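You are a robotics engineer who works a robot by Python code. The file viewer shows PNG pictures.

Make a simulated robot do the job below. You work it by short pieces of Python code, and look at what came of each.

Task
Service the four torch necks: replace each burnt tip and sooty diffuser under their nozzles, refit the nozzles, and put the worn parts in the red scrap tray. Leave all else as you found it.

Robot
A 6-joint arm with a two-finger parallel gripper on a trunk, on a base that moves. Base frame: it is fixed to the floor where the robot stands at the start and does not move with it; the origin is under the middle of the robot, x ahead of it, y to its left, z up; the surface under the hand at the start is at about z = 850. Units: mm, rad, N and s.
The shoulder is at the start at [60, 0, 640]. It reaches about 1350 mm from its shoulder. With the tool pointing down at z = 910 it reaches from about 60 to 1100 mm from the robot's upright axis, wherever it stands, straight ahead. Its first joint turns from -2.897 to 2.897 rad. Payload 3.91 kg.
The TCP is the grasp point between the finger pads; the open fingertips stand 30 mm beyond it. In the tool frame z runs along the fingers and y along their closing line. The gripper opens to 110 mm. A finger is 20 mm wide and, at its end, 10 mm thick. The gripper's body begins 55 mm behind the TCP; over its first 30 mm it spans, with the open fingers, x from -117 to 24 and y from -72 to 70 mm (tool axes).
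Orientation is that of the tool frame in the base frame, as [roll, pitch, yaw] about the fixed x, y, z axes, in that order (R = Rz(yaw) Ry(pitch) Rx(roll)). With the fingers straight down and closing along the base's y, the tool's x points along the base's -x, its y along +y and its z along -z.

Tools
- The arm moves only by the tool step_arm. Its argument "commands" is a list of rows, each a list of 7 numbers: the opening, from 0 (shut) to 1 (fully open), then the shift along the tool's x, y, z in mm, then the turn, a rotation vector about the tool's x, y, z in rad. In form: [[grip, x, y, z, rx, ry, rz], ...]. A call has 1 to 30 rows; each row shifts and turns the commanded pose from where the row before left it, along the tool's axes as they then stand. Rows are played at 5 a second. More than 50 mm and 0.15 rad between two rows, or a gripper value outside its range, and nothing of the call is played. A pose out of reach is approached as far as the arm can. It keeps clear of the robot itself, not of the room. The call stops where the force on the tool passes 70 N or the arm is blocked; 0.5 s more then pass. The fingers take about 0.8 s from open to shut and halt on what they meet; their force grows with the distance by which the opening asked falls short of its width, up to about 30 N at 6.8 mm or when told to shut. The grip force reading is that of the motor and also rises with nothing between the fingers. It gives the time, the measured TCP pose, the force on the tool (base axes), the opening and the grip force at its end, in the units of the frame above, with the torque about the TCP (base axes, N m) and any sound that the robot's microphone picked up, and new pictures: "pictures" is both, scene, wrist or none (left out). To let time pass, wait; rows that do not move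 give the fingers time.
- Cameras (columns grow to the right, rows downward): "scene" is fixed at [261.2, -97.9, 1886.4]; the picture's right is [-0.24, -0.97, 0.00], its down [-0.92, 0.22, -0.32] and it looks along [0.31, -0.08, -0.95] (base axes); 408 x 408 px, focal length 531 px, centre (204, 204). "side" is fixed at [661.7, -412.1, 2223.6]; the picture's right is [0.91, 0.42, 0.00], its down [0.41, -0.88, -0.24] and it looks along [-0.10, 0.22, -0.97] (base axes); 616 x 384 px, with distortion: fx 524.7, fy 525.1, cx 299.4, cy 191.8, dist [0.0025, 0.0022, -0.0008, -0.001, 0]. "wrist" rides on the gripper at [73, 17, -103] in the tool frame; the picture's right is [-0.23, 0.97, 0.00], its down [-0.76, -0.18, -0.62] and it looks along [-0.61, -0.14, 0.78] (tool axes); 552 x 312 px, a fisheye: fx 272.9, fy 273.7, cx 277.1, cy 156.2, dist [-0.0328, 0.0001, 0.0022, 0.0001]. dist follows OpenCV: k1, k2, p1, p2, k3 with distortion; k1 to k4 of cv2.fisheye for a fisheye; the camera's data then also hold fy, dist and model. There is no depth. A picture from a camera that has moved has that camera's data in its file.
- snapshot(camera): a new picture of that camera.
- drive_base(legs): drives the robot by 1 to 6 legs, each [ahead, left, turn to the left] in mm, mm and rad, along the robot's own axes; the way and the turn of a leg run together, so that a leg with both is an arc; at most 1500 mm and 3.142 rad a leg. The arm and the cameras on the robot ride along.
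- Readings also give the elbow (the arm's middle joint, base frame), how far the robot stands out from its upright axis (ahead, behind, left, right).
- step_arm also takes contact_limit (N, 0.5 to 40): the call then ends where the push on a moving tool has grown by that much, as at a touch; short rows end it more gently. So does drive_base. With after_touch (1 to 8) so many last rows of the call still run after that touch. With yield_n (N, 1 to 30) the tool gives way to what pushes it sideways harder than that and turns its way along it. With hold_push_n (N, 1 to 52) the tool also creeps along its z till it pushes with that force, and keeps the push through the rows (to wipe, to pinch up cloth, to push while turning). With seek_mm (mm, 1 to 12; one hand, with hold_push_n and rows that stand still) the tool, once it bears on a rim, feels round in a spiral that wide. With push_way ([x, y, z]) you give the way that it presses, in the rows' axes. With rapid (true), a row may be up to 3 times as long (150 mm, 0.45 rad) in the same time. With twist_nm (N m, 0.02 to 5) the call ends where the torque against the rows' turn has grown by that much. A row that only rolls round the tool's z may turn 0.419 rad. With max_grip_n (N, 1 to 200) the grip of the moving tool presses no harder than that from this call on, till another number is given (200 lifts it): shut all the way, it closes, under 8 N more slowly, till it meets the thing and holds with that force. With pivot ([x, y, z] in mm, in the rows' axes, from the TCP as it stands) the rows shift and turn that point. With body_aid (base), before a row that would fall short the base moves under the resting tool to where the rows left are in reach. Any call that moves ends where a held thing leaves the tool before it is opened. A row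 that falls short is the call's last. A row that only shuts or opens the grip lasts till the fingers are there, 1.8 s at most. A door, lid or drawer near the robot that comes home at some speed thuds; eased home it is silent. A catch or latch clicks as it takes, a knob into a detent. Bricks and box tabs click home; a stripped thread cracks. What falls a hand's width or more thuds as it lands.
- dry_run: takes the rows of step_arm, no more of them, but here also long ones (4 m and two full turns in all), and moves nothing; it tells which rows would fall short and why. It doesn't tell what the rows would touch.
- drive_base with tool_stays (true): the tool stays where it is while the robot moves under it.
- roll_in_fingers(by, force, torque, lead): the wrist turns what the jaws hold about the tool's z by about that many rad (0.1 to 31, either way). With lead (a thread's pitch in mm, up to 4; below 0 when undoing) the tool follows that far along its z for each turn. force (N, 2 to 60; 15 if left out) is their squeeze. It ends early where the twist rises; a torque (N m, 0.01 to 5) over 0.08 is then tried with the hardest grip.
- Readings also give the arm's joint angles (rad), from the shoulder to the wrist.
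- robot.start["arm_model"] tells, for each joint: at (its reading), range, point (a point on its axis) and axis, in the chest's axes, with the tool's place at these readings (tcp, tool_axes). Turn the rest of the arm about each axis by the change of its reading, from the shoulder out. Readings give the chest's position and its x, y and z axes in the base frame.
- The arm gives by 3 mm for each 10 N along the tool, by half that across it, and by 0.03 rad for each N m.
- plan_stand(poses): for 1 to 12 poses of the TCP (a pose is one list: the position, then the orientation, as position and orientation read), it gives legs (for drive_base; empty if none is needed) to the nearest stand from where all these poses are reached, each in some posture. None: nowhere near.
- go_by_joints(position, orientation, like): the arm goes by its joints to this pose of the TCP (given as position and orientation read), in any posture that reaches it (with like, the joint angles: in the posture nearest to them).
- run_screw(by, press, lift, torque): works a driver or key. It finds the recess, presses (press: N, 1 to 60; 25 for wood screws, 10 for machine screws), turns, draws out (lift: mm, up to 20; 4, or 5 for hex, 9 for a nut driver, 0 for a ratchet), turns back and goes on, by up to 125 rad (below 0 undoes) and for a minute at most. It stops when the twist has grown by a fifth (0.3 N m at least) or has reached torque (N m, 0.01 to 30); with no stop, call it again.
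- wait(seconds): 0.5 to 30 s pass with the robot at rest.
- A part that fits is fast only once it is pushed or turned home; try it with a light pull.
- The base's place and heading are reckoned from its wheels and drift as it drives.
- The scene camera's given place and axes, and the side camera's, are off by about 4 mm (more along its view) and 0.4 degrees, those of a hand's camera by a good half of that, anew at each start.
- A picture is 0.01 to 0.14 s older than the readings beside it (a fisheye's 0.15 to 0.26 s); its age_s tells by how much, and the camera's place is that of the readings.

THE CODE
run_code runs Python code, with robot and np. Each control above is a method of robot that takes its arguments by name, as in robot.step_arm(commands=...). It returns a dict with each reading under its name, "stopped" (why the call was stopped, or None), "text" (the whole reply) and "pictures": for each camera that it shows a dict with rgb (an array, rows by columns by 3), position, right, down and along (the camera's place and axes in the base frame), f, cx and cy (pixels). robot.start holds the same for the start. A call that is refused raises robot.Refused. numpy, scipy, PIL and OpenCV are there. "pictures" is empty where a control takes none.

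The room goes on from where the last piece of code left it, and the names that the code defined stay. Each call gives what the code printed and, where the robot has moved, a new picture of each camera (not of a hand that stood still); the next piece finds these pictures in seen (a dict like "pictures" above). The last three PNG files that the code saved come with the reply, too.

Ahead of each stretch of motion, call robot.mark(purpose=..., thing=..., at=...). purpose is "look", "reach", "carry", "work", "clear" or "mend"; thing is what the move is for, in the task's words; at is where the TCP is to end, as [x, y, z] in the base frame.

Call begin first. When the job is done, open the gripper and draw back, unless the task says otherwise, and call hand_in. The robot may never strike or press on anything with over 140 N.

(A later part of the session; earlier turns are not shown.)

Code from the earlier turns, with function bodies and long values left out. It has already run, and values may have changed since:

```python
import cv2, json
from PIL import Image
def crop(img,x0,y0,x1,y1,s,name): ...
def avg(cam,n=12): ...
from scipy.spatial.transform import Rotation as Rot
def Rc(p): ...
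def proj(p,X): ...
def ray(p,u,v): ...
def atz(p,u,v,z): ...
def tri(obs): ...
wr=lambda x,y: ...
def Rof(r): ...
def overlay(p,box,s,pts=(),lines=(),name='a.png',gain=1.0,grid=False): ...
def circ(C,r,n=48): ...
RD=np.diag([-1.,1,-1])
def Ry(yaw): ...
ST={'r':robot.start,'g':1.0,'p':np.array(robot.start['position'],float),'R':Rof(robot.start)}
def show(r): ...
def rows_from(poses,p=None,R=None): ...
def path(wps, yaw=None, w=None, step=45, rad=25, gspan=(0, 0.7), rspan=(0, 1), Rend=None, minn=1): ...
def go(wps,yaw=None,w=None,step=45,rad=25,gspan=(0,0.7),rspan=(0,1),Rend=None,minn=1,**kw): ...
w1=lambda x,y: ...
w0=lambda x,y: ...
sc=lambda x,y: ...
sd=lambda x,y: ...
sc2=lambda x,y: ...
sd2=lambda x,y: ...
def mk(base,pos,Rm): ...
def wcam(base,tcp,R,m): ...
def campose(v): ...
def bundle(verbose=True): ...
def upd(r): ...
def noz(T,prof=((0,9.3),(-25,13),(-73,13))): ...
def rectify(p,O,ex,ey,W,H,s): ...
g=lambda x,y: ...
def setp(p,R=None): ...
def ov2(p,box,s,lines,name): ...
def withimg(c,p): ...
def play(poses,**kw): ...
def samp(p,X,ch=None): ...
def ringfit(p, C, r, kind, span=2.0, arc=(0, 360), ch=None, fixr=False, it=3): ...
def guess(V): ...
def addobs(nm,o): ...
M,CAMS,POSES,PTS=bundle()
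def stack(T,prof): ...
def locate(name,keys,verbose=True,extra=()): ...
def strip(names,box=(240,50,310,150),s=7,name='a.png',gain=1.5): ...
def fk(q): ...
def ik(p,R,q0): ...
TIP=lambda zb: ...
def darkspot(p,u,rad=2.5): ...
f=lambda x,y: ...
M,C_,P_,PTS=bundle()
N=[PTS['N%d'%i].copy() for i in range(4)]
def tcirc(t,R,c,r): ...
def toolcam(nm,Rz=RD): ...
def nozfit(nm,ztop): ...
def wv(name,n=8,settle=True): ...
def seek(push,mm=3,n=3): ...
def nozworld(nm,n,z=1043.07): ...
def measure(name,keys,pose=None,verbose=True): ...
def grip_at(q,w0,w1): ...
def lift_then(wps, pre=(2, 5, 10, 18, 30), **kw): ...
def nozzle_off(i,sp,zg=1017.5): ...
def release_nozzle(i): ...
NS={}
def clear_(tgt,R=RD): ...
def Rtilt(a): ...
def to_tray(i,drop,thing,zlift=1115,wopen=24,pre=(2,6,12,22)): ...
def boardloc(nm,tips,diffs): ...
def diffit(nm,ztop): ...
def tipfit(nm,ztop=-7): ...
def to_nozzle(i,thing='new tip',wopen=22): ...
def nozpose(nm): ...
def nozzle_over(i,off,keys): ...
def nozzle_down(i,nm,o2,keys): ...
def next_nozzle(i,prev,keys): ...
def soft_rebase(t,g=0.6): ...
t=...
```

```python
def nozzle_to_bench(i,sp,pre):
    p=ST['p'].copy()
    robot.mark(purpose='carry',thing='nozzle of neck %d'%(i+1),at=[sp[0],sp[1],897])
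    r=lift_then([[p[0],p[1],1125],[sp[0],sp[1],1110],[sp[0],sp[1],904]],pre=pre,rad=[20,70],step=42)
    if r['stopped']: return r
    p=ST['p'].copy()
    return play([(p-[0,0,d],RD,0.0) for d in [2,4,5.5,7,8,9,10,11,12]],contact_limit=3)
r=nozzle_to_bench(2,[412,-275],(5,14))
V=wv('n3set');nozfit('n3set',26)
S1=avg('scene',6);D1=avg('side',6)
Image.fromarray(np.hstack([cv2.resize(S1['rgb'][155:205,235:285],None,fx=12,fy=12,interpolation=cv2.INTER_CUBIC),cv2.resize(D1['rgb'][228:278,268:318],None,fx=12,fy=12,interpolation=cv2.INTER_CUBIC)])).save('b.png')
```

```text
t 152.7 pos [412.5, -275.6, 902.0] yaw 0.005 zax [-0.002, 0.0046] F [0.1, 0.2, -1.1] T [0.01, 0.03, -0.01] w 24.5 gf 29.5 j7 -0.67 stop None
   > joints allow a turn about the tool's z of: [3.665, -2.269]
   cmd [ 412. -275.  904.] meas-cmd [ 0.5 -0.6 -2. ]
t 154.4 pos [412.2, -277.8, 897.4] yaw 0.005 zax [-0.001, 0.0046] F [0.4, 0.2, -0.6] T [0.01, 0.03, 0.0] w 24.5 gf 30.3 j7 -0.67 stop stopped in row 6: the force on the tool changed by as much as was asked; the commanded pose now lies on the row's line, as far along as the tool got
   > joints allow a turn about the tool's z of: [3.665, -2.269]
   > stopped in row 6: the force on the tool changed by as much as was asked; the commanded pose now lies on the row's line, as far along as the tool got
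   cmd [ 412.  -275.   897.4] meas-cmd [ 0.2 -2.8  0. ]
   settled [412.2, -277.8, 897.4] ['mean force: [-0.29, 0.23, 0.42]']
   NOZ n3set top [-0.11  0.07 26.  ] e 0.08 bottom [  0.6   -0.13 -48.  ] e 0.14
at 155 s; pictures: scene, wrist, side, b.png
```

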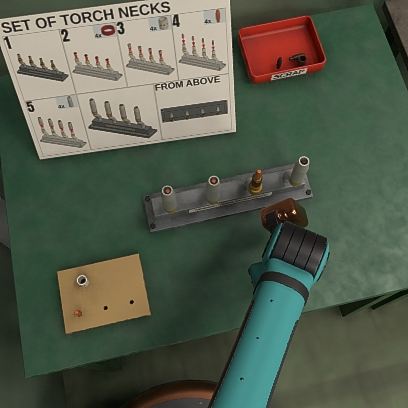

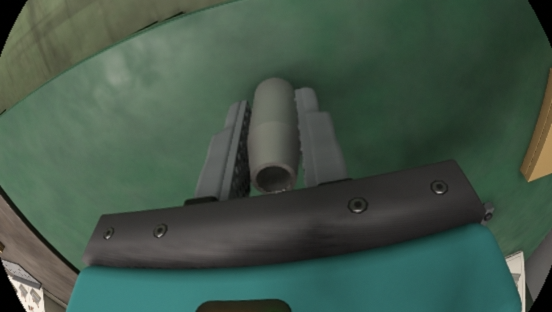

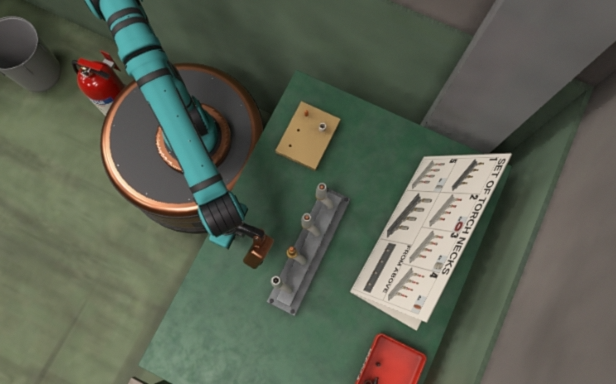

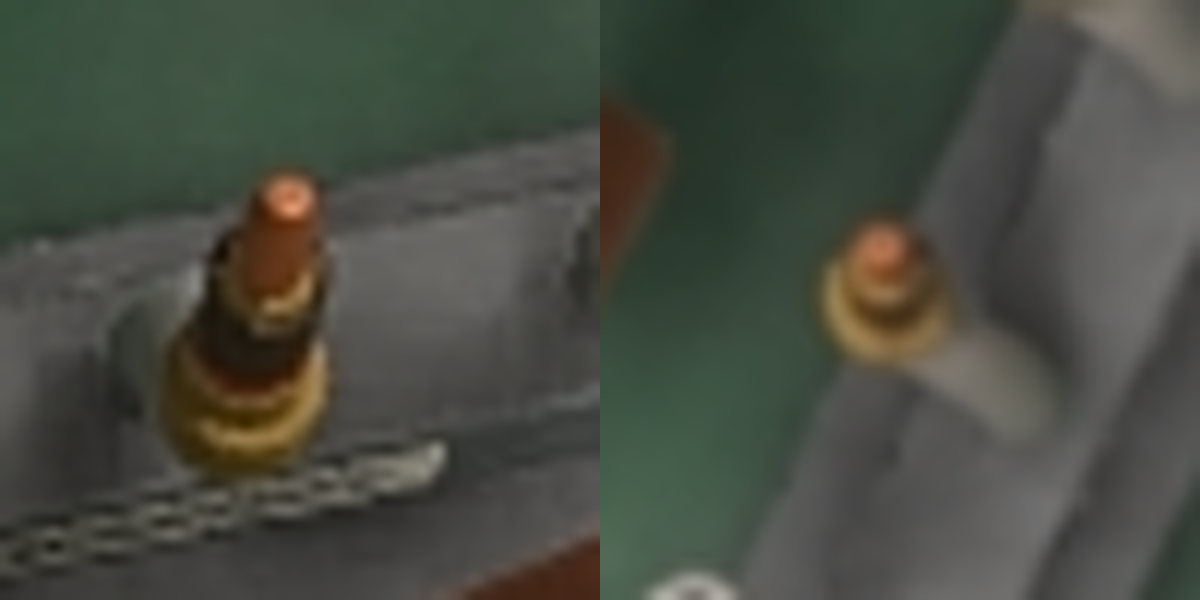

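```python
release_nozzle(2)
setp(ST['p']+0.5*(NS[2]['meas']-ST['p'])*[1,1,0],RD)
p=ST['p'].copy();x,y=N[2][:2]
robot.mark(purpose='reach',thing='sooty diffuser of neck 3',at=[x,y,1023.5])
r=go([[p[0],p[1],1085],[x,y,1105],[x,y,1024]],rad=[70,24],w=33,gspan=(0.3,0.8))
V=wv('d3grasp');t,R=locate('d3grasp',['N0','N1','N3','b1','b2'])
overlay(CAMS['d3grasp'],(225,55,325,180),8,lines=stack(N[2],[(1041,3),(1008,9.3),(987,9.3)]),pts=[t+R@[0,0,z] for z in(30,20,10,0)],name='a.png',gain=1.3)
```

```text
t 155.8 pos [412.0, -277.4, 897.2] yaw 0.002 zax [0.006, 0.0016] F [0.1, 0.0, 1.1] T [-0.04, -0.03, 0.02] w 37.8 gf 0.1 j7 -0.674 stop None
   > mean force: [0.14, 0.32, 0.44]
   > joints allow a turn about the tool's z of: [3.665, -2.269]
   cmd [ 412.  -275.   897.4] meas-cmd [ 0.  -2.4 -0.2]
   settled [412.0, -277.7, 897.2] ['mean force: [0.14, -0.04, 0.25]']
   NOZ n3rel top [ 1.3  -0.02 24.96] e 0.08 bottom [  1.07  -0.45 -49.04] e 0.14
{'cmd': array([ 412. , -275. ,  897.4]), 'meas': array([ 412.59, -277.07,  897.44]), 'off': array([  0.49,  -0.13, -12.04])}
t 159.0 pos [580.2, -274.6, 1024.0] yaw 0.003 zax [0.004, -0.0036] F [1.0, -0.2, -0.8] T [-0.01, -0.04, 0.01] w 33.0 gf 0.0 j7 -0.489 stop None
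   > joints allow a turn about the tool's z of: [3.491, -2.443]
   cmd [ 580.93 -273.8  1024.  ] meas-cmd [-0.73 -0.8   0.  ]
   settled [580.1, -274.6, 1024.3] ['mean force: [-0.19, 0.2, 0.08]']
   LOC d3grasp tcp [ 580.22 -273.95 1024.29] tips [ 580.35 -273.98  994.29] tilt [ 4.49 -1.01] read [ 580.1 -274.6 1024.3] cost 0.8 ['N3', 'b1', 'b2']
at 159 s; pictures: scene, wrist, side, a.png
```

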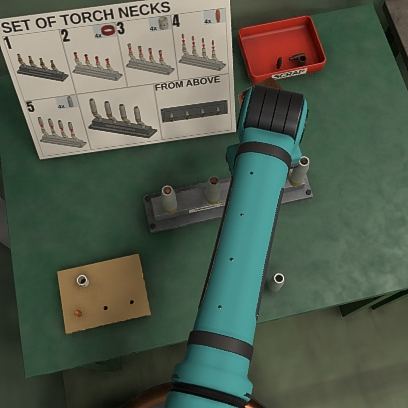

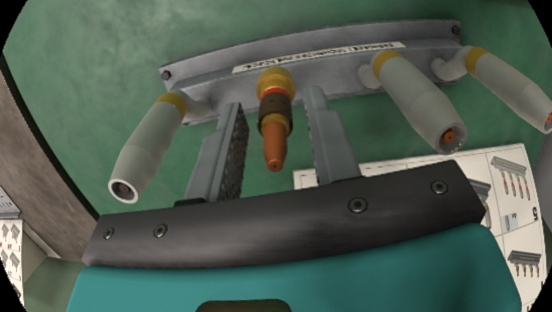

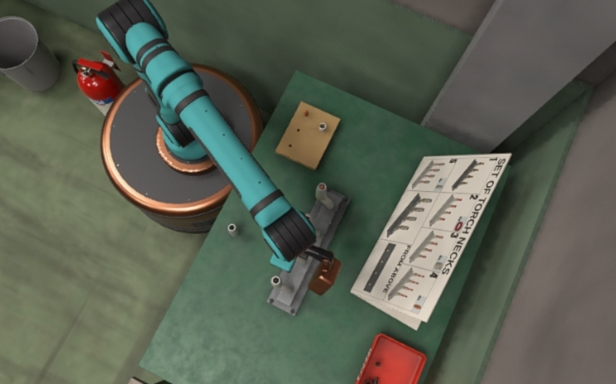

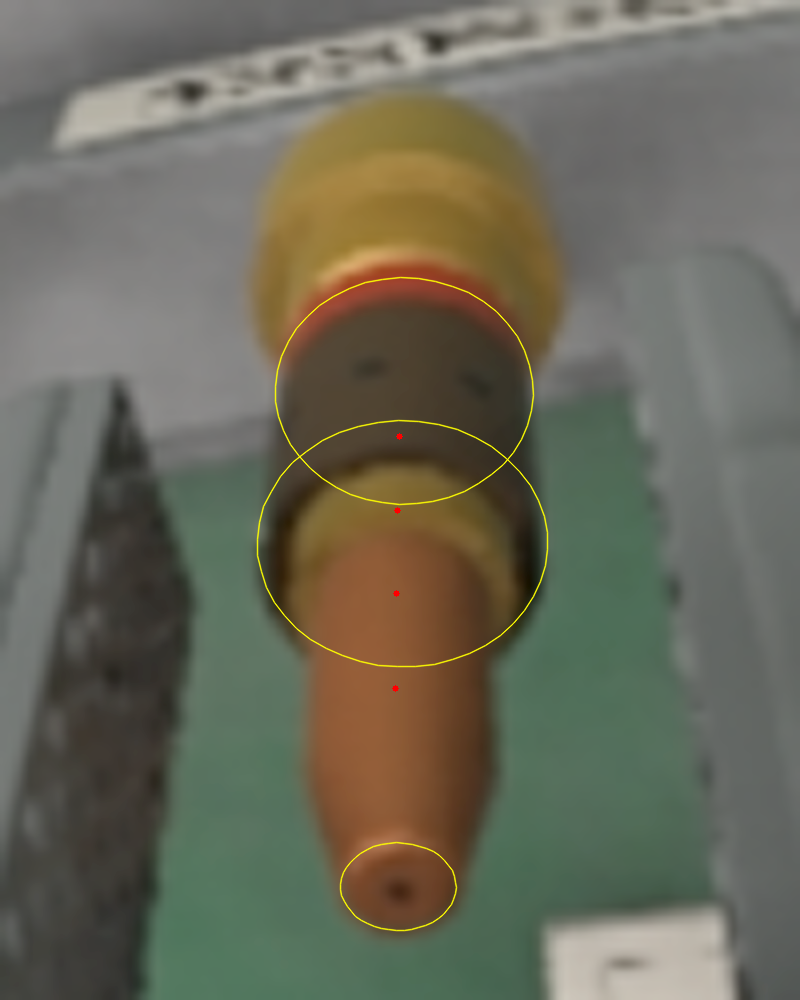

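```python
print(clear_((912,-410,891)),atz(CAMS['side'],417.5,330.5,849),atz(CAMS['scene'],220+350/6,408/6,852))
soft_rebase(t);q=np.array([x+0.1,y,1023.7])
r=play([(q,RD,29/110),(q,RD,24/110),(q,RD,0.0)],max_grip_n=16)
V=wv('d3held',6);locate('d3held',['N0','N1','N3','b1','b2'])
robot.mark(purpose='carry',thing='sooty diffuser of neck 3',at=[912,-410,891])
r=play([(q+[0,0,d],RD,0.0) for d in [2,5,10,16,23,30,38,46,54,60,64]])
V=wv('d3up',8);t,R=locate('d3up',['N0','N1','N3','b1','b2'])
strip(['d3held','d3up'],box=(230,30,320,180),s=7)
```

```text
(array([148.,  94.,  79., 120.]), array([ 417.33, -172.08, 1083.96]), array([ 912.02, -409.93, 1100.5 ])) [ 946.16 -305.66  849.  ] [ 883.56 -424.55  852.  ]
t 160.4 pos [580.5, -274.7, 1023.6] yaw 0.003 zax [0.002, 0.0016] F [-0.4, 0.6, 0.2] T [0.03, 0.02, 0.0] w 17.7 gf 11.5 j7 -0.489 stop None
   > mean force: [-0.29, 0.36, -0.11]
   > joints allow a turn about the tool's z of: [3.491, -2.443]
   cmd [ 581.03 -273.8  1023.7 ] meas-cmd [-0.53 -0.9  -0.1 ]
   settled [580.7, -274.5, 1023.6] ['mean force: [-0.55, -0.19, 0.81]']
   LOC d3held tcp [ 580.95 -274.21 1023.42] tips [ 580.96 -274.16  993.42] tilt [0.24 1.91] read [ 580.7 -274.5 1023.6] cost 1.1 ['N3', 'b1', 'b2']
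t 163.5 pos [582.1, -273.0, 1088.5] yaw 0.003 zax [0.002, 0.0016] F [-0.3, 0.9, -0.2] T [0.01, -0.01, 0.0] w 17.8 gf 14.6 j7 -0.487 stop None
   > joints allow a turn about the tool's z of: [3.491, -2.443]
   cmd [ 581.03 -273.8  1087.7 ] meas-cmd [1.07 0.8  0.8 ]
   settled [582.1, -273.0, 1088.4] ['mean force: [-0.06, -0.22, 0.15]']
   LOC d3up tcp [ 581.53 -273.15 1088.13] tips [ 581.52 -273.09 1058.13] tilt [-0.36  1.86] read [ 582.1 -273.  1088.4] cost 0.5 ['N3', 'b1', 'b2']
at 164 s; pictures: scene, wrist, side, a.png
```

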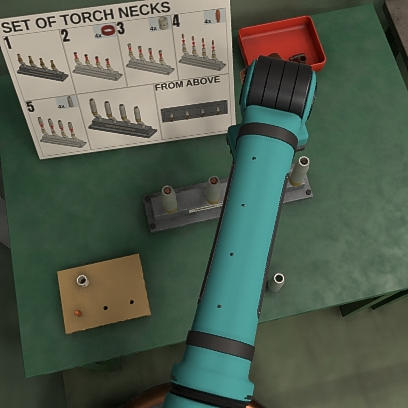

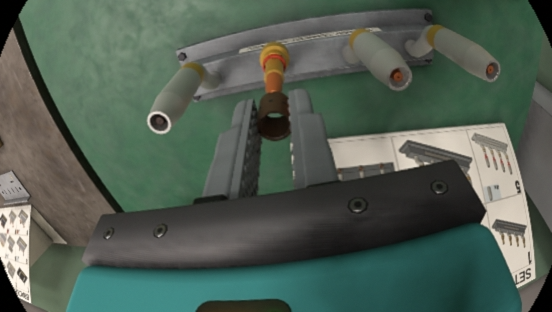

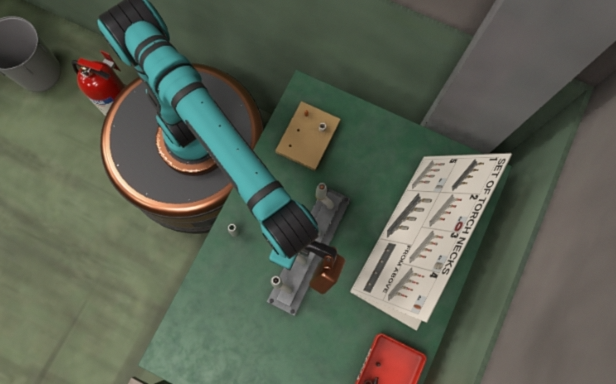

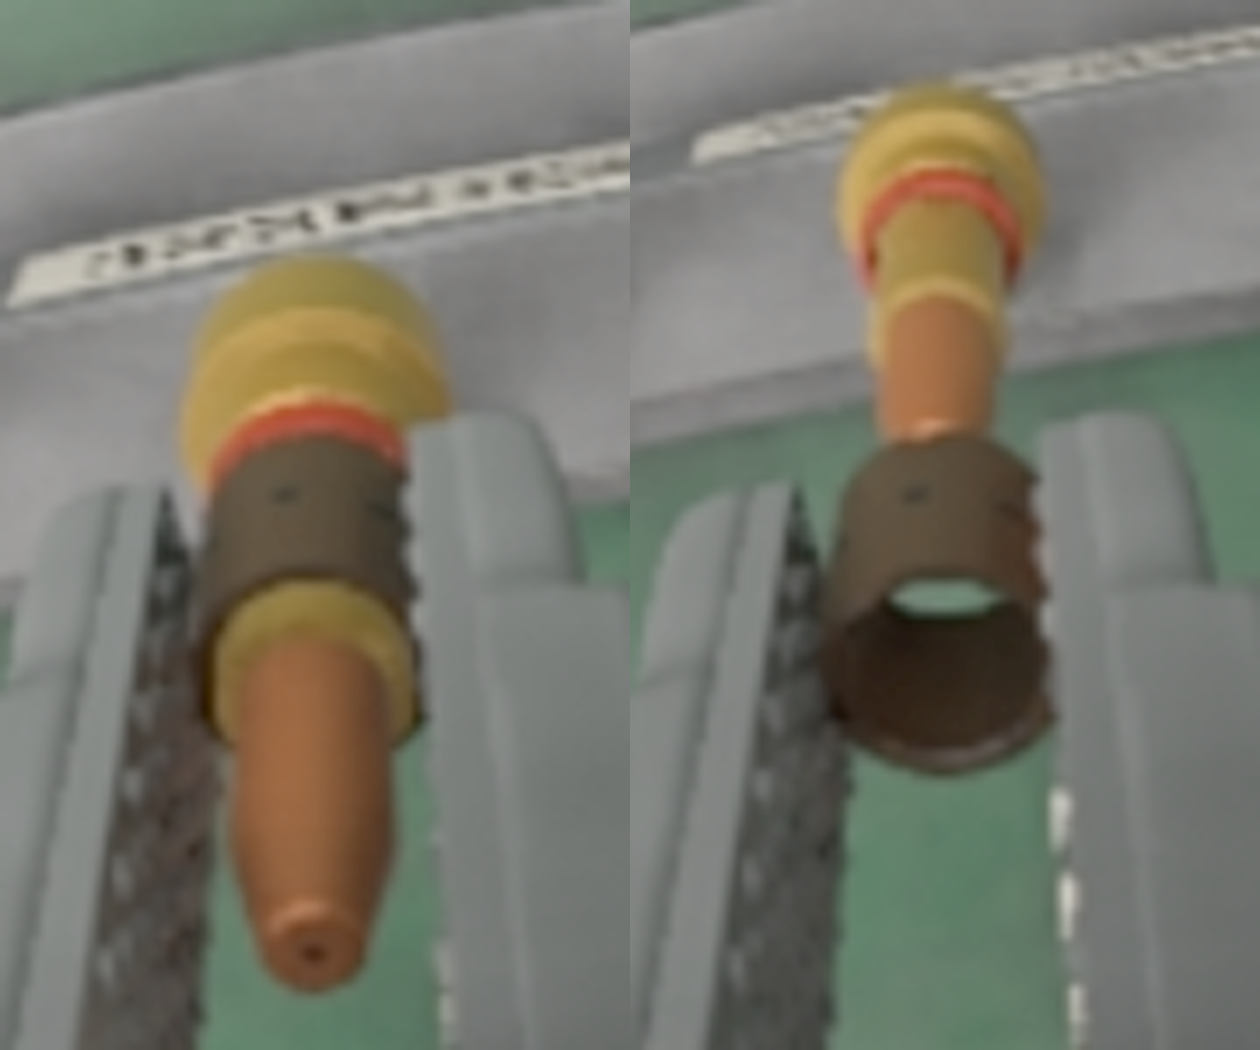

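```python
p=ST['p'].copy();drop=[910,-413,891]
robot.mark(purpose='carry',thing='sooty diffuser of neck 3',at=drop)
r=go([[p[0]+25,p[1]-18,1108],[770,-405,1105],[drop[0],drop[1],1040],drop],rad=[15,70,60])
if not r['stopped'] and r['gripper_width']>10:
    r=play([(ST['p'].copy(),RD,27/110)])
    D=PTS['D0']
    robot.mark(purpose='reach',thing='new diffuser',at=[D[0],D[1],905])
    r=go([[drop[0],drop[1],1040],[760,-395,1105],[570,-100,1105],[D[0],D[1],1060],[D[0],D[1],906]],rad=[60,70,60,60],w=30)
    V=wv('D0grasp')
    t,R=boardloc('D0grasp',['T0'],['D0'])
    overlay(CAMS['D0grasp'],(200,0,420,160),6,lines=[circ(D,r_) for r_ in(7.3,9)]+[circ(D-[0,0,21.3],9)],pts=[PTS['T0']]+[t+R@[0,0,z] for z in(30,20,10,0)],name='a.png',gain=1.2)
    S1=avg('scene',4);crop(S1['rgb'],220,0,350,100,6,'b.png')
```

```text
t 167.7 pos [911.1, -411.5, 893.9] yaw 0.003 zax [0.002, 0.0016] F [0.5, 0.6, 0.4] T [0.0, 0.01, 0.02] w 17.8 gf 14.2 j7 -0.454 stop None
   > joints allow a turn about the tool's z of: [3.316, -2.443]
   cmd [ 910. -413.  891.] meas-cmd [1.1 1.5 2.9]
t 168.3 pos [910.3, -410.5, 894.6] yaw 0.003 zax [-0.0, 0.0036] F [0.3, 0.9, 0.0] T [0.0, 0.01, 0.0] w 26.7 gf 0.0 j7 -0.452 stop None
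   > mean force: [0.22, 0.1, -0.14]
   > joints allow a turn about the tool's z of: [3.316, -2.443]
   cmd [ 910. -413.  891.] meas-cmd [0.3 2.5 3.6]
t 174.3 pos [506.3, 79.0, 906.8] yaw 0.003 zax [0.003, 0.0016] F [-0.5, 0.4, -0.7] T [0.02, -0.01, -0.03] w 29.4 gf 0.1 j7 0.171 stop None
   > joints allow a turn about the tool's z of: [2.793, -3.142]
   cmd [506.17  79.17 906.  ] meas-cmd [ 0.13 -0.17  0.8 ]
   settled [507.6, 78.4, 905.7] ['mean force: [0.09, 0.23, 0.02]']
   LOC D0grasp tcp [507.47  78.44 905.93] tips [507.59  78.49 875.93] tilt [3.83 1.74] read [507.6  78.4 905.7] cost 0.0 []
at 175 s; pictures: scene, wrist, side, a.png, b.png
```

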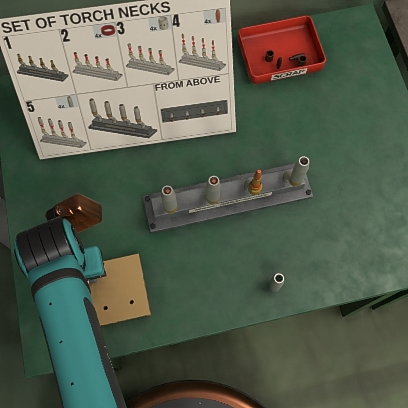

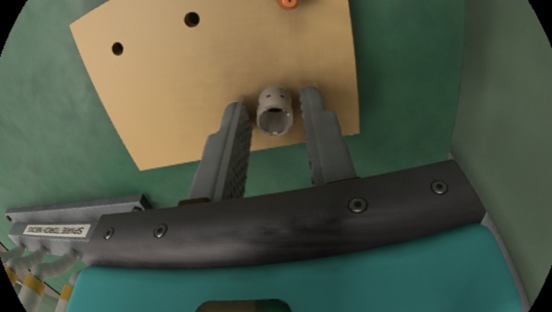

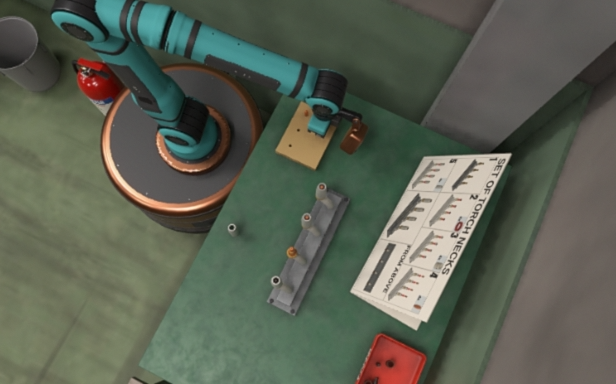

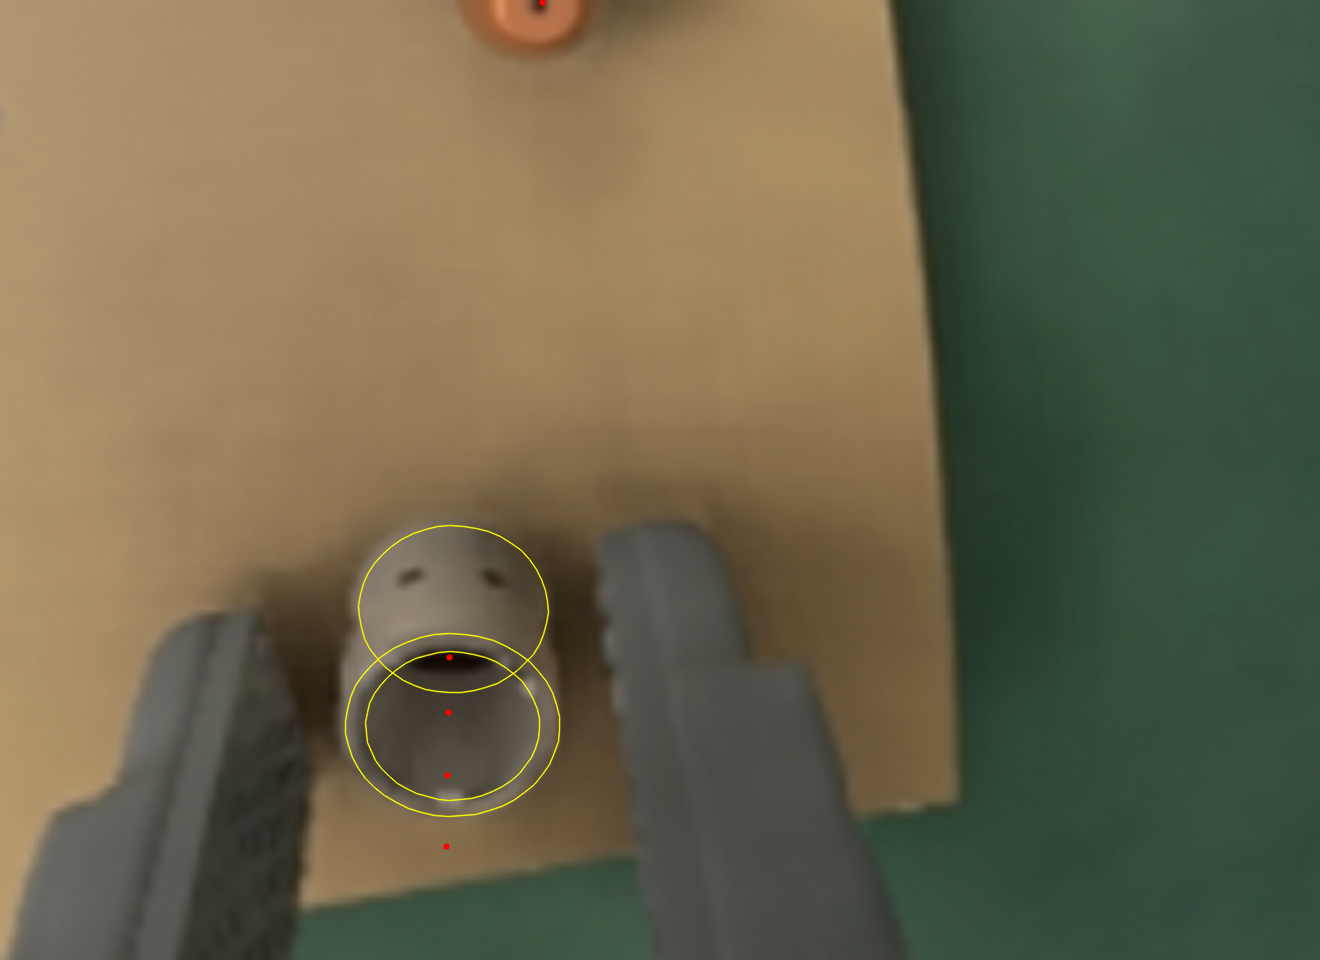

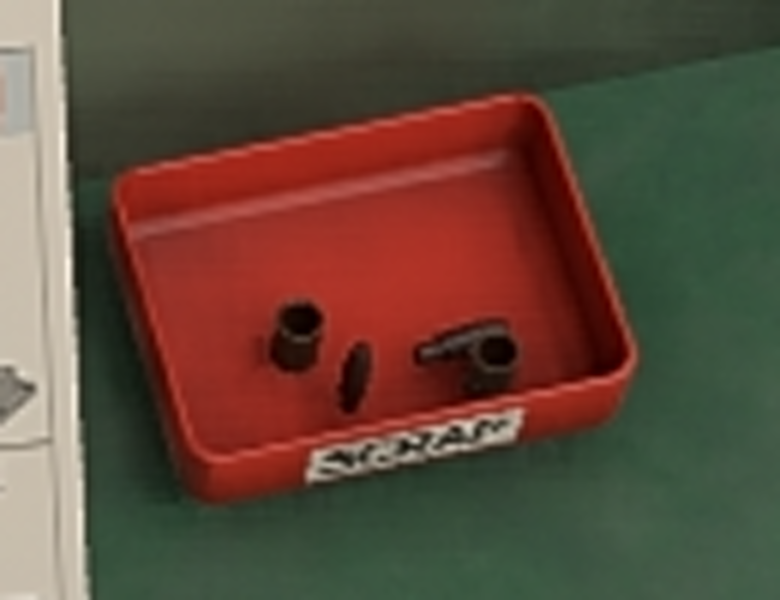

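```python
q=ST['p']+[-1.3,0.3,-0.8]
r=play([(q,RD,27/110),(q,RD,23/110),(q,RD,0.0)],max_grip_n=16)
V=wv('D0held',6);zt=890.8-guess(V)[0][2];print(zt)
x,y=N[2][:2]
robot.mark(purpose='carry',thing='new diffuser',at=[x,y,1023.5])
r=lift_then([[q[0],q[1],1095],[x,y,1122],[x,y,1083]],pre=(2,6,12,22),rad=[60,20])
V=wv('D0over',10);t,R=locate('D0over',['N0','N1','N3','b1','b2'])
diffit('D0held',zt);a,b=diffit('D0over',zt);diffit('D1over',zt)
strip(['D1over','d3up','D0over'],box=(235,30,315,150),s=6,gain=1.2)
```

```text
t 175.8 pos [505.3, 78.9, 905.5] yaw 0.003 zax [0.002, 0.0016] F [-0.3, 0.8, 0.5] T [-0.02, 0.0, -0.01] w 17.6 gf 14.6 j7 0.171 stop None
   > mean force: [-0.33, 0.21, 0.14]
   > joints allow a turn about the tool's z of: [2.793, -3.142]
   cmd [504.87  79.47 905.2 ] meas-cmd [ 0.43 -0.57  0.3 ]
   settled [505.5, 79.3, 905.3] ['mean force: [0.04, -0.34, -0.34]']
-14.518980949974207
t 181.1 pos [579.4, -274.0, 1084.2] yaw 0.003 zax [-0.0, 0.0016] F [0.1, -0.3, 0.2] T [0.01, 0.02, 0.0] w 17.6 gf 14.8 j7 -0.489 stop None
   > joints allow a turn about the tool's z of: [3.491, -2.443]
   cmd [ 580.93 -273.8  1083.  ] meas-cmd [-1.53 -0.2   1.2 ]
   settled [579.5, -274.0, 1084.1] ['mean force: [0.17, 0.24, 0.22]']
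   LOC D0over tcp [ 579.97 -272.47 1084.49] tips [ 579.97 -272.42 1054.49] tilt [0.03 1.76] read [ 579.5 -274.  1084.1] cost 7.2 ['N0', 'N1', 'N3', 'b1', 'b2']
   DIF D0held top [ -0.03  -1.31 -14.52] r 8.32 e 0.32 bottom [ -0.22  -0.63 -35.82] e 0.15
   DIF D0over top [ -0.45  -0.25 -14.52] r 7.36 e 0.13 bottom [ -0.43  -0.19 -35.82] e 0.05
   DIF D1over top [  0.96  -0.05 -14.52] r 7.26 e 0.19 bottom [  1.02  -0.11 -35.82] e 0.10
at 182 s; pictures: scene, wrist, side, a.png
```

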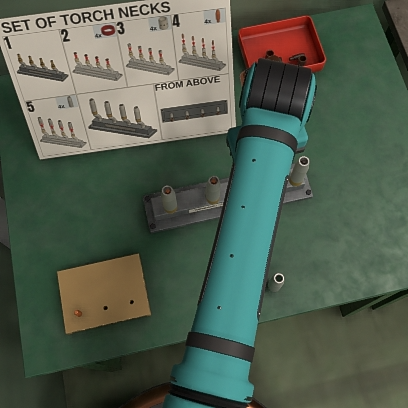

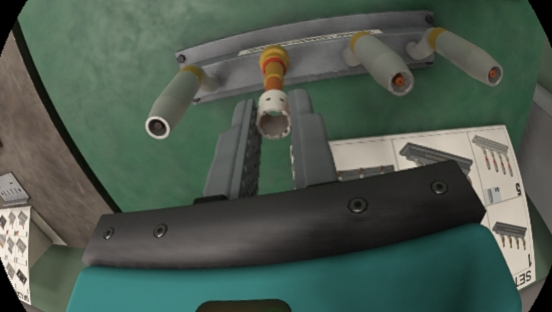

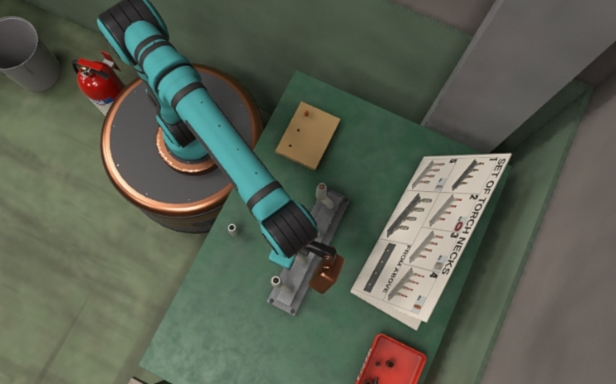

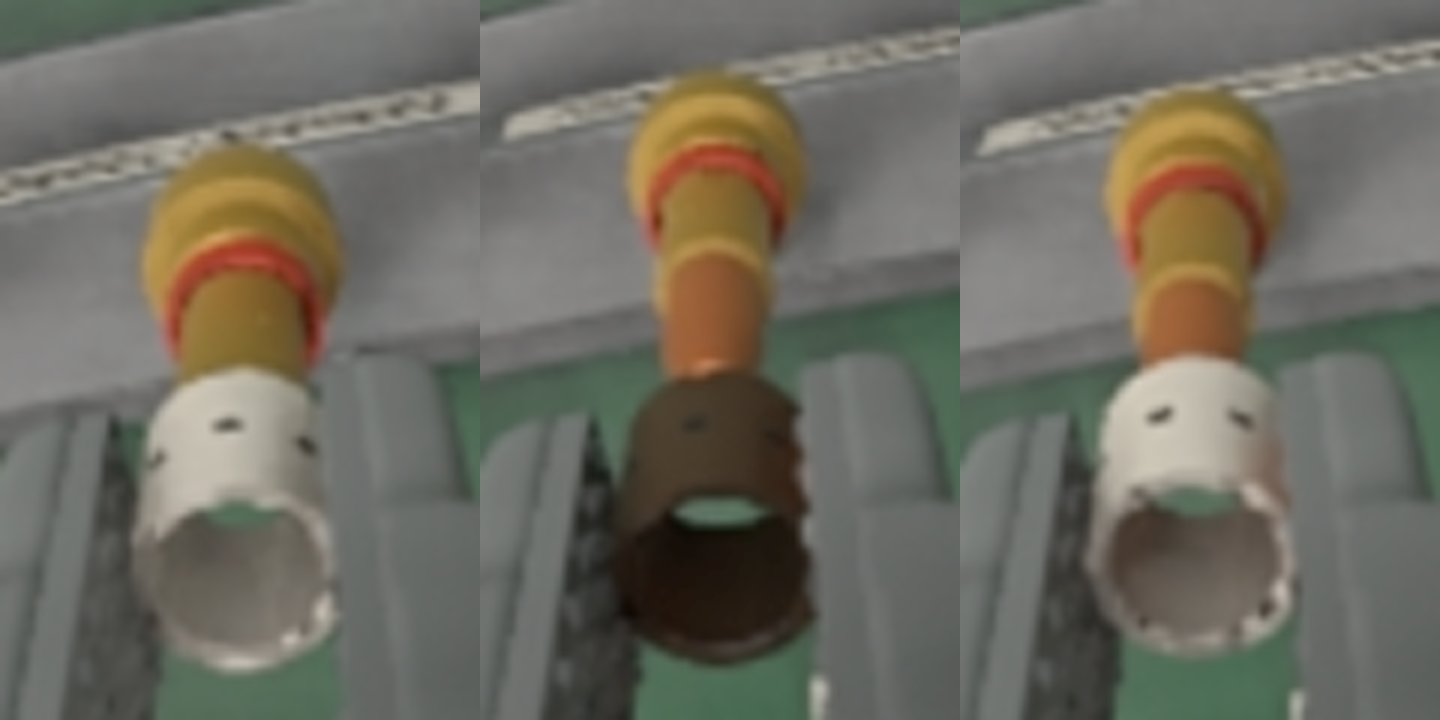

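```python
t,R=locate('D0over',['N3','b1','b2']);soft_rebase(t,0.7)
x,y=581.7,-273.7
r=play([(np.array([x,y,z]),RD,0) for z in [1082,1078,1073,1068,1063,1058,1054,1051.5,1049.5,1047,1043,1038,1033,1029,1026,1024,1022.5,1021,1020]],contact_limit=6)
V=wv('D0in');t,R=locate('D0in',['N3','b1','b2'])
strip(['d3held','D0in'],box=(230,40,320,180),s=7)
```

```text
LOC D0over tcp [ 580.07 -272.94 1084.12] tips [ 580.07 -272.84 1054.12] tilt [-0.04  3.47] read [ 579.5 -274.  1084.1] cost 1.4 ['N3', 'b1', 'b2']
t 186.0 pos [580.8, -274.5, 1022.9] yaw 0.003 zax [-0.0, 0.0036] F [-1.9, 1.9, 1.4] T [0.08, 0.03, -0.02] w 17.6 gf 14.5 j7 -0.489 stop stopped in row 19: the force on the tool changed by as much as was asked; the commanded pose now lies on the row's line, as far along as the tool got
   > joints allow a turn about the tool's z of: [3.491, -2.443]
   > stopped in row 19: the force on the tool changed by as much as was asked; the commanded pose now lies on the row's line, as far along as the tool got
   cmd [ 581.7 -273.7 1022.9] meas-cmd [-0.9 -0.8  0. ]
   settled [580.8, -274.6, 1022.9] ['mean force: [-1.81, 1.35, 1.03]']
   LOC D0in tcp [ 582.03 -273.98 1023.65] tips [ 582.05 -273.87  993.65] tilt [0.39 3.61] read [ 580.8 -274.6 1022.9] cost 1.8 ['N3', 'b1', 'b2']
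at 187 s; pictures: scene, wrist, side, a.png
```

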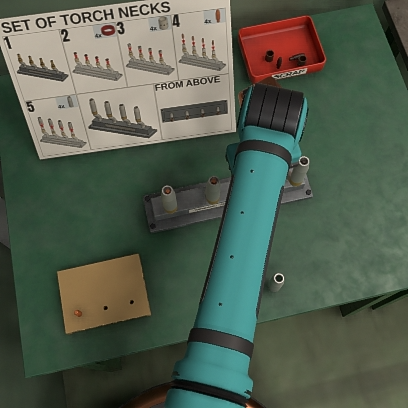

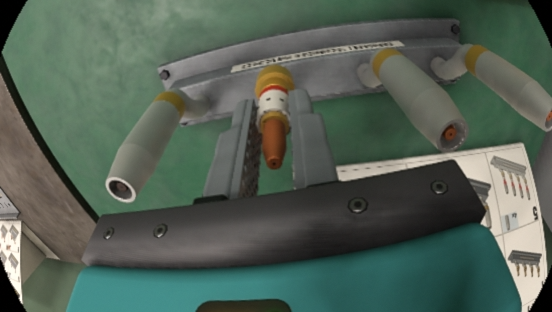

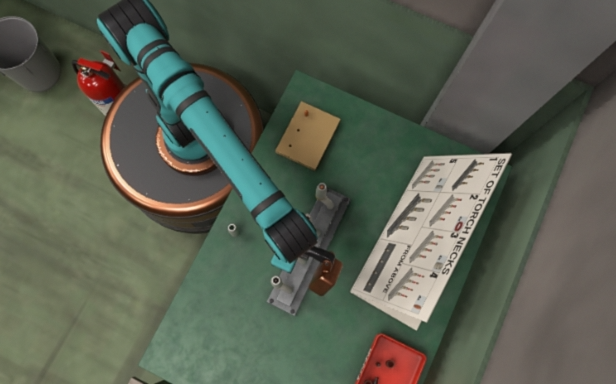

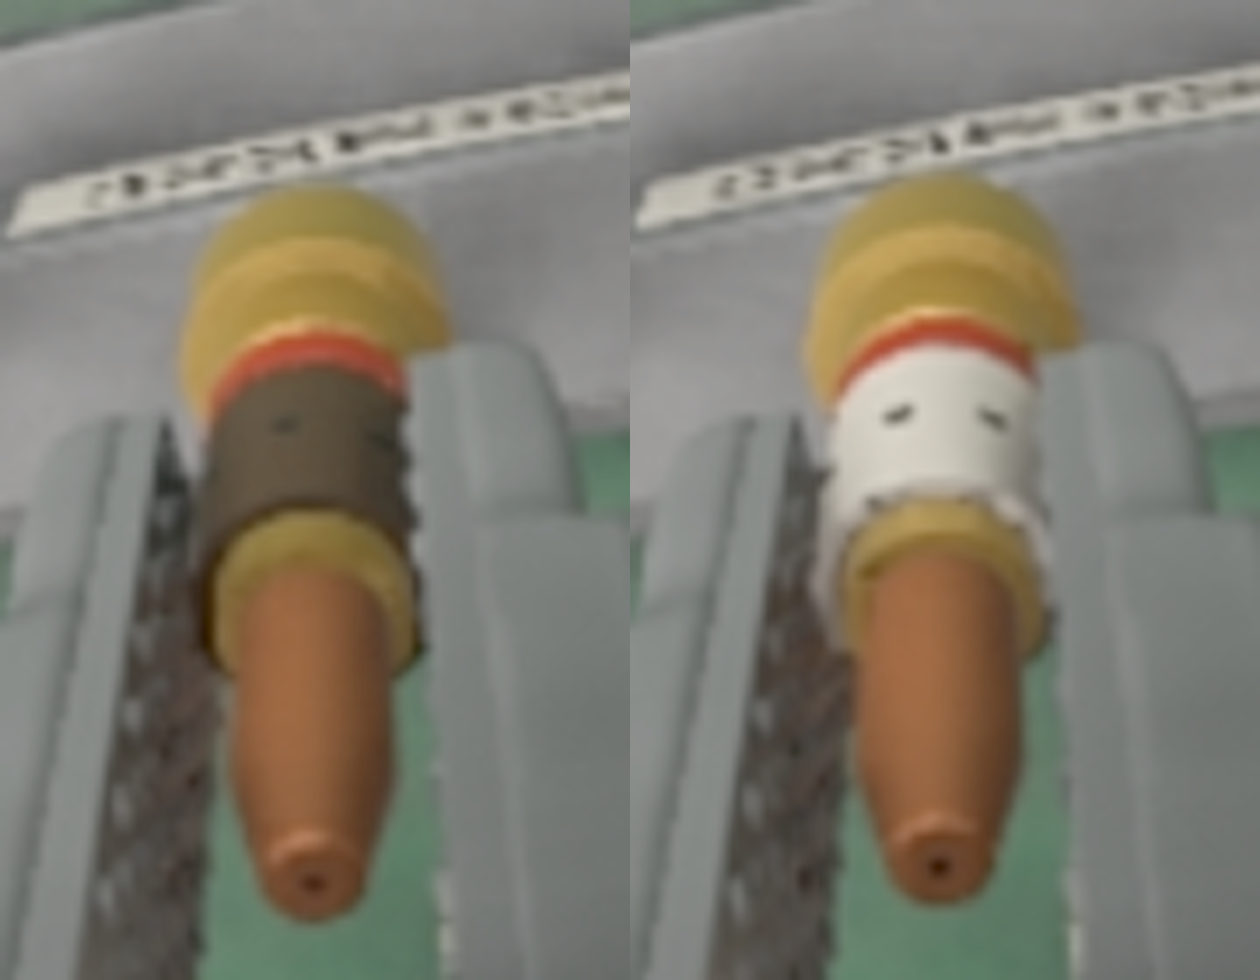

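```python
soft_rebase(t,0.5)
off,z=to_nozzle(2,'new diffuser',30)
def nozzle_over(i,off,keys):
    q=ST['p']+[0.8*off[0],0.8*(off[1]+0.2),0]
    grip_at(q,36,30)
    nm='n%dreheld'%(i+1);V=wv(nm,6);o2,z=nozpose(nm)
    x,y=N[i][:2]-o2
    robot.mark(purpose='carry',thing='nozzle of neck %d'%(i+1),at=[x,y,1017])
    r=go([[q[0],q[1],1112],[x,y,1128],[x,y,1068]],rad=[70,22],step=42)
    nm='n%dover'%(i+1);V=wv(nm);t,R=locate(nm,keys)
    print('foot - neck',(t+48*R[:,2])[:2]+o2-N[i][:2])
    strip(['n%dreheld'%(i+1),nm],box=(225,35,325,205),s=5)
    return o2
if np.linalg.norm(off)<4: o2=nozzle_over(2,off,['N3','b1','b2'])
```

```text
t 187.4 pos [581.3, -274.9, 1023.1] yaw 0.001 zax [0.006, 0.0016] F [-0.2, 0.2, -0.4] T [0.01, 0.0, 0.02] w 30.3 gf 0.0 j7 -0.49 stop None
   > mean force: [-0.05, 0.06, 0.28]
   > joints allow a turn about the tool's z of: [3.491, -2.443]
   cmd [ 581.87 -273.84 1023.28] meas-cmd [-0.57 -1.06 -0.18]
t 190.2 pos [413.8, -279.0, 893.3] yaw 0.002 zax [0.003, -0.0036] F [-0.2, 1.2, 0.3] T [0.01, -0.02, 0.01] w 40.5 gf 0.0 j7 -0.668 stop None
   > joints allow a turn about the tool's z of: [3.665, -2.269]
   cmd [ 413.08 -277.21  897.  ] meas-cmd [ 0.72 -1.79 -3.7 ]
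   settled [413.8, -279.0, 893.5] ['mean force: [0.35, 0.0, 0.1]']
   nozzle offset [-0.87  2.02] ztop vis 28.0 read 28.3
t 191.7 pos [414.1, -277.4, 895.6] yaw 0.002 zax [0.003, -0.0016] F [1.0, -0.3, -0.1] T [-0.03, -0.02, 0.04] w 24.5 gf 30.1 j7 -0.667 stop None
   > mean force: [0.06, 0.28, 0.2]
   > joints allow a turn about the tool's z of: [3.665, -2.269]
   cmd [ 412.38 -275.44  897.  ] meas-cmd [ 1.72 -1.96 -1.4 ]
   settled [414.1, -277.4, 895.6] ['mean force: [0.59, 0.47, 0.13]']
   nozzle offset [-0.15 -0.11] ztop vis 27.0 read 27.0
t 195.1 pos [580.5, -275.8, 1065.5] yaw 0.002 zax [0.001, -0.0016] F [-0.5, 0.1, -1.2] T [-0.02, -0.03, 0.01] w 24.5 gf 30.1 j7 -0.489 stop None
   > joints allow a turn about the tool's z of: [3.491, -2.443]
   cmd [ 581.08 -273.69 1068.  ] meas-cmd [-0.58 -2.11 -2.5 ]
   settled [580.5, -275.8, 1065.6] ['mean force: [0.0, 0.02, -1.14]']
   LOC n3over tcp [ 580.42 -274.33 1065.75] tips [ 580.44 -274.35 1035.75] tilt [ 0.74 -0.68] read [ 580.5 -275.8 1065.6] cost 1.8 ['N3', 'b1', 'b2']
foot - neck [-0.63 -0.68]
at 196 s; pictures: scene, wrist, side, a.png
```

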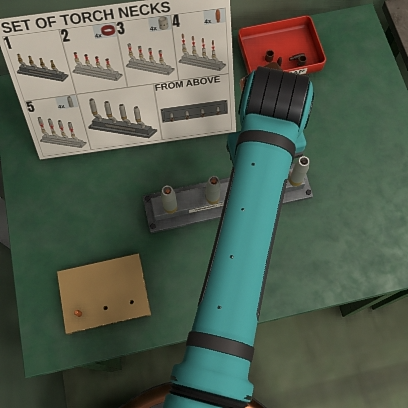

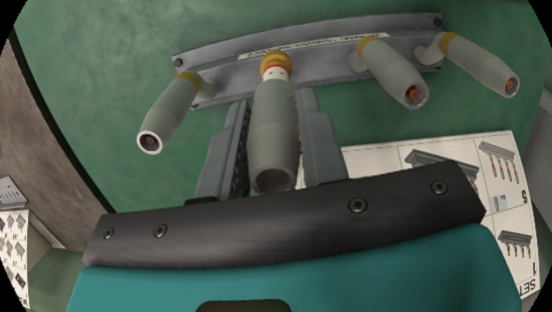

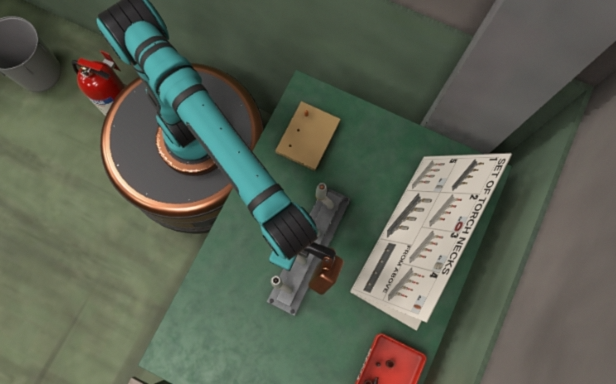

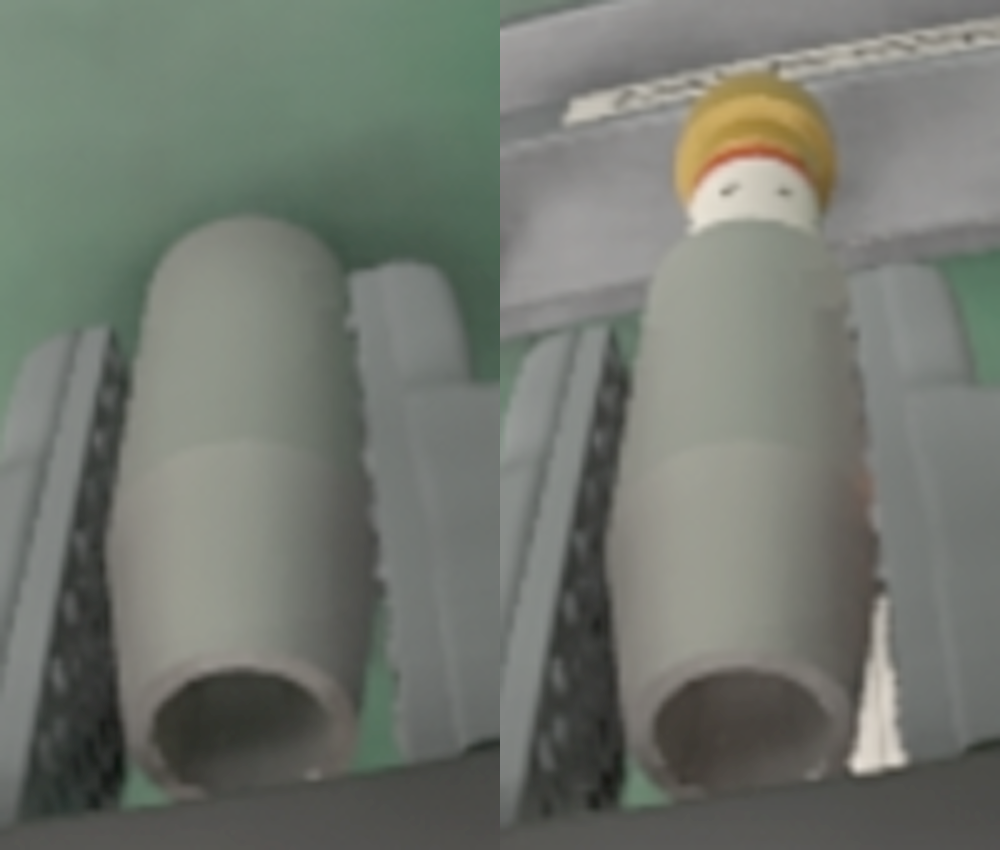

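```python
def nozzle_home(i,o2,keys,gain=0.8):
    t,R=POSES['n%dover'%(i+1)];e=(t+48*R[:,2])[:2]+o2-N[i][:2]
    setp([ST['p'][0],ST['p'][1],t[2]],RD);x,y=ST['p'][:2]-gain*e
    zs=[z for z in [1066,1063,1060,1057,1054,1050,1045,1040,1035,1031,1027,1024,1021,1019,1017,1015] if z<t[2]]
    r=play([(np.array([x,y,z]),RD,0) for z in zs],contact_limit=8)
    robot.mark(purpose='work',thing='nozzle of neck %d'%(i+1),at=[N[i][0],N[i][1],1016])
    if ST['mp'][2]>1030: r=seek(20,3)
    elif 'snap' not in r['text']:
        r=play([(np.array([x,y,z]),RD,0) for z in np.arange(ST['p'][2]-2,1008,-1.5)],contact_limit=20)
    nm='n%dseat'%(i+1);V=wv(nm);t,R=locate(nm,keys);nozworld(nm,N[i])
    strip(['n2seat',nm],box=(225,45,325,205),s=6)
nozzle_home(2,o2,['N3','b1','b2'])
```

```text
t 198.4 pos [581.0, -274.1, 1032.8] yaw 0.002 zax [0.001, -0.0016] F [-0.6, 0.2, -0.4] T [-0.04, -0.02, -0.01] w 24.5 gf 30.1 j7 -0.485 stop stopped in row 12: the force on the tool changed by as much as was asked; the commanded pose now lies on the row's line, as far along as the tool got
   > joints allow a turn about the tool's z of: [3.491, -2.443]
   > stopped in row 12: the force on the tool changed by as much as was asked; the commanded pose now lies on the row's line, as far along as the tool got
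   cmd [ 581.58 -273.15 1032.8 ] meas-cmd [-0.58 -0.95  0.  ]
t 202.5 pos [581.1, -273.1, 1015.7] yaw 0.002 zax [0.001, -0.0036] F [-0.5, 2.6, -0.6] T [0.02, 0.11, -0.08] w 24.5 gf 30.4 j7 -0.485 stop stopped in row 3: it sank and bears again, or is held from two sides; the commanded pose is now the measured one
   > mean force: [-0.43, -1.52, 5.82]
   > joints allow a turn about the tool's z of: [3.491, -2.443]
   > the tool went since the first touch: [0.0, -0.4, -8.5]
   > heard: snap
   > stopped in row 3: it sank and bears again, or is held from two sides; the commanded pose is now the measured one
   settled [581.1, -273.1, 1015.7] ['mean force: [-0.23, 2.09, -1.63]']
   LOC n3seat tcp [ 581.1  -273.34 1015.77] tips [ 581.08 -273.47  985.77] tilt [-0.67 -4.1 ] read [ 581.1 -273.1 1015.7] cost 1.0 ['N3', 'b1', 'b2']
   seated n3seat top [ 0.34  0.45 -0.02] bottom [  0.78   0.17 -74.02] 0.06486215355346614 0.07929356819780185
at 203 s; pictures: scene, wrist, side, a.png
```

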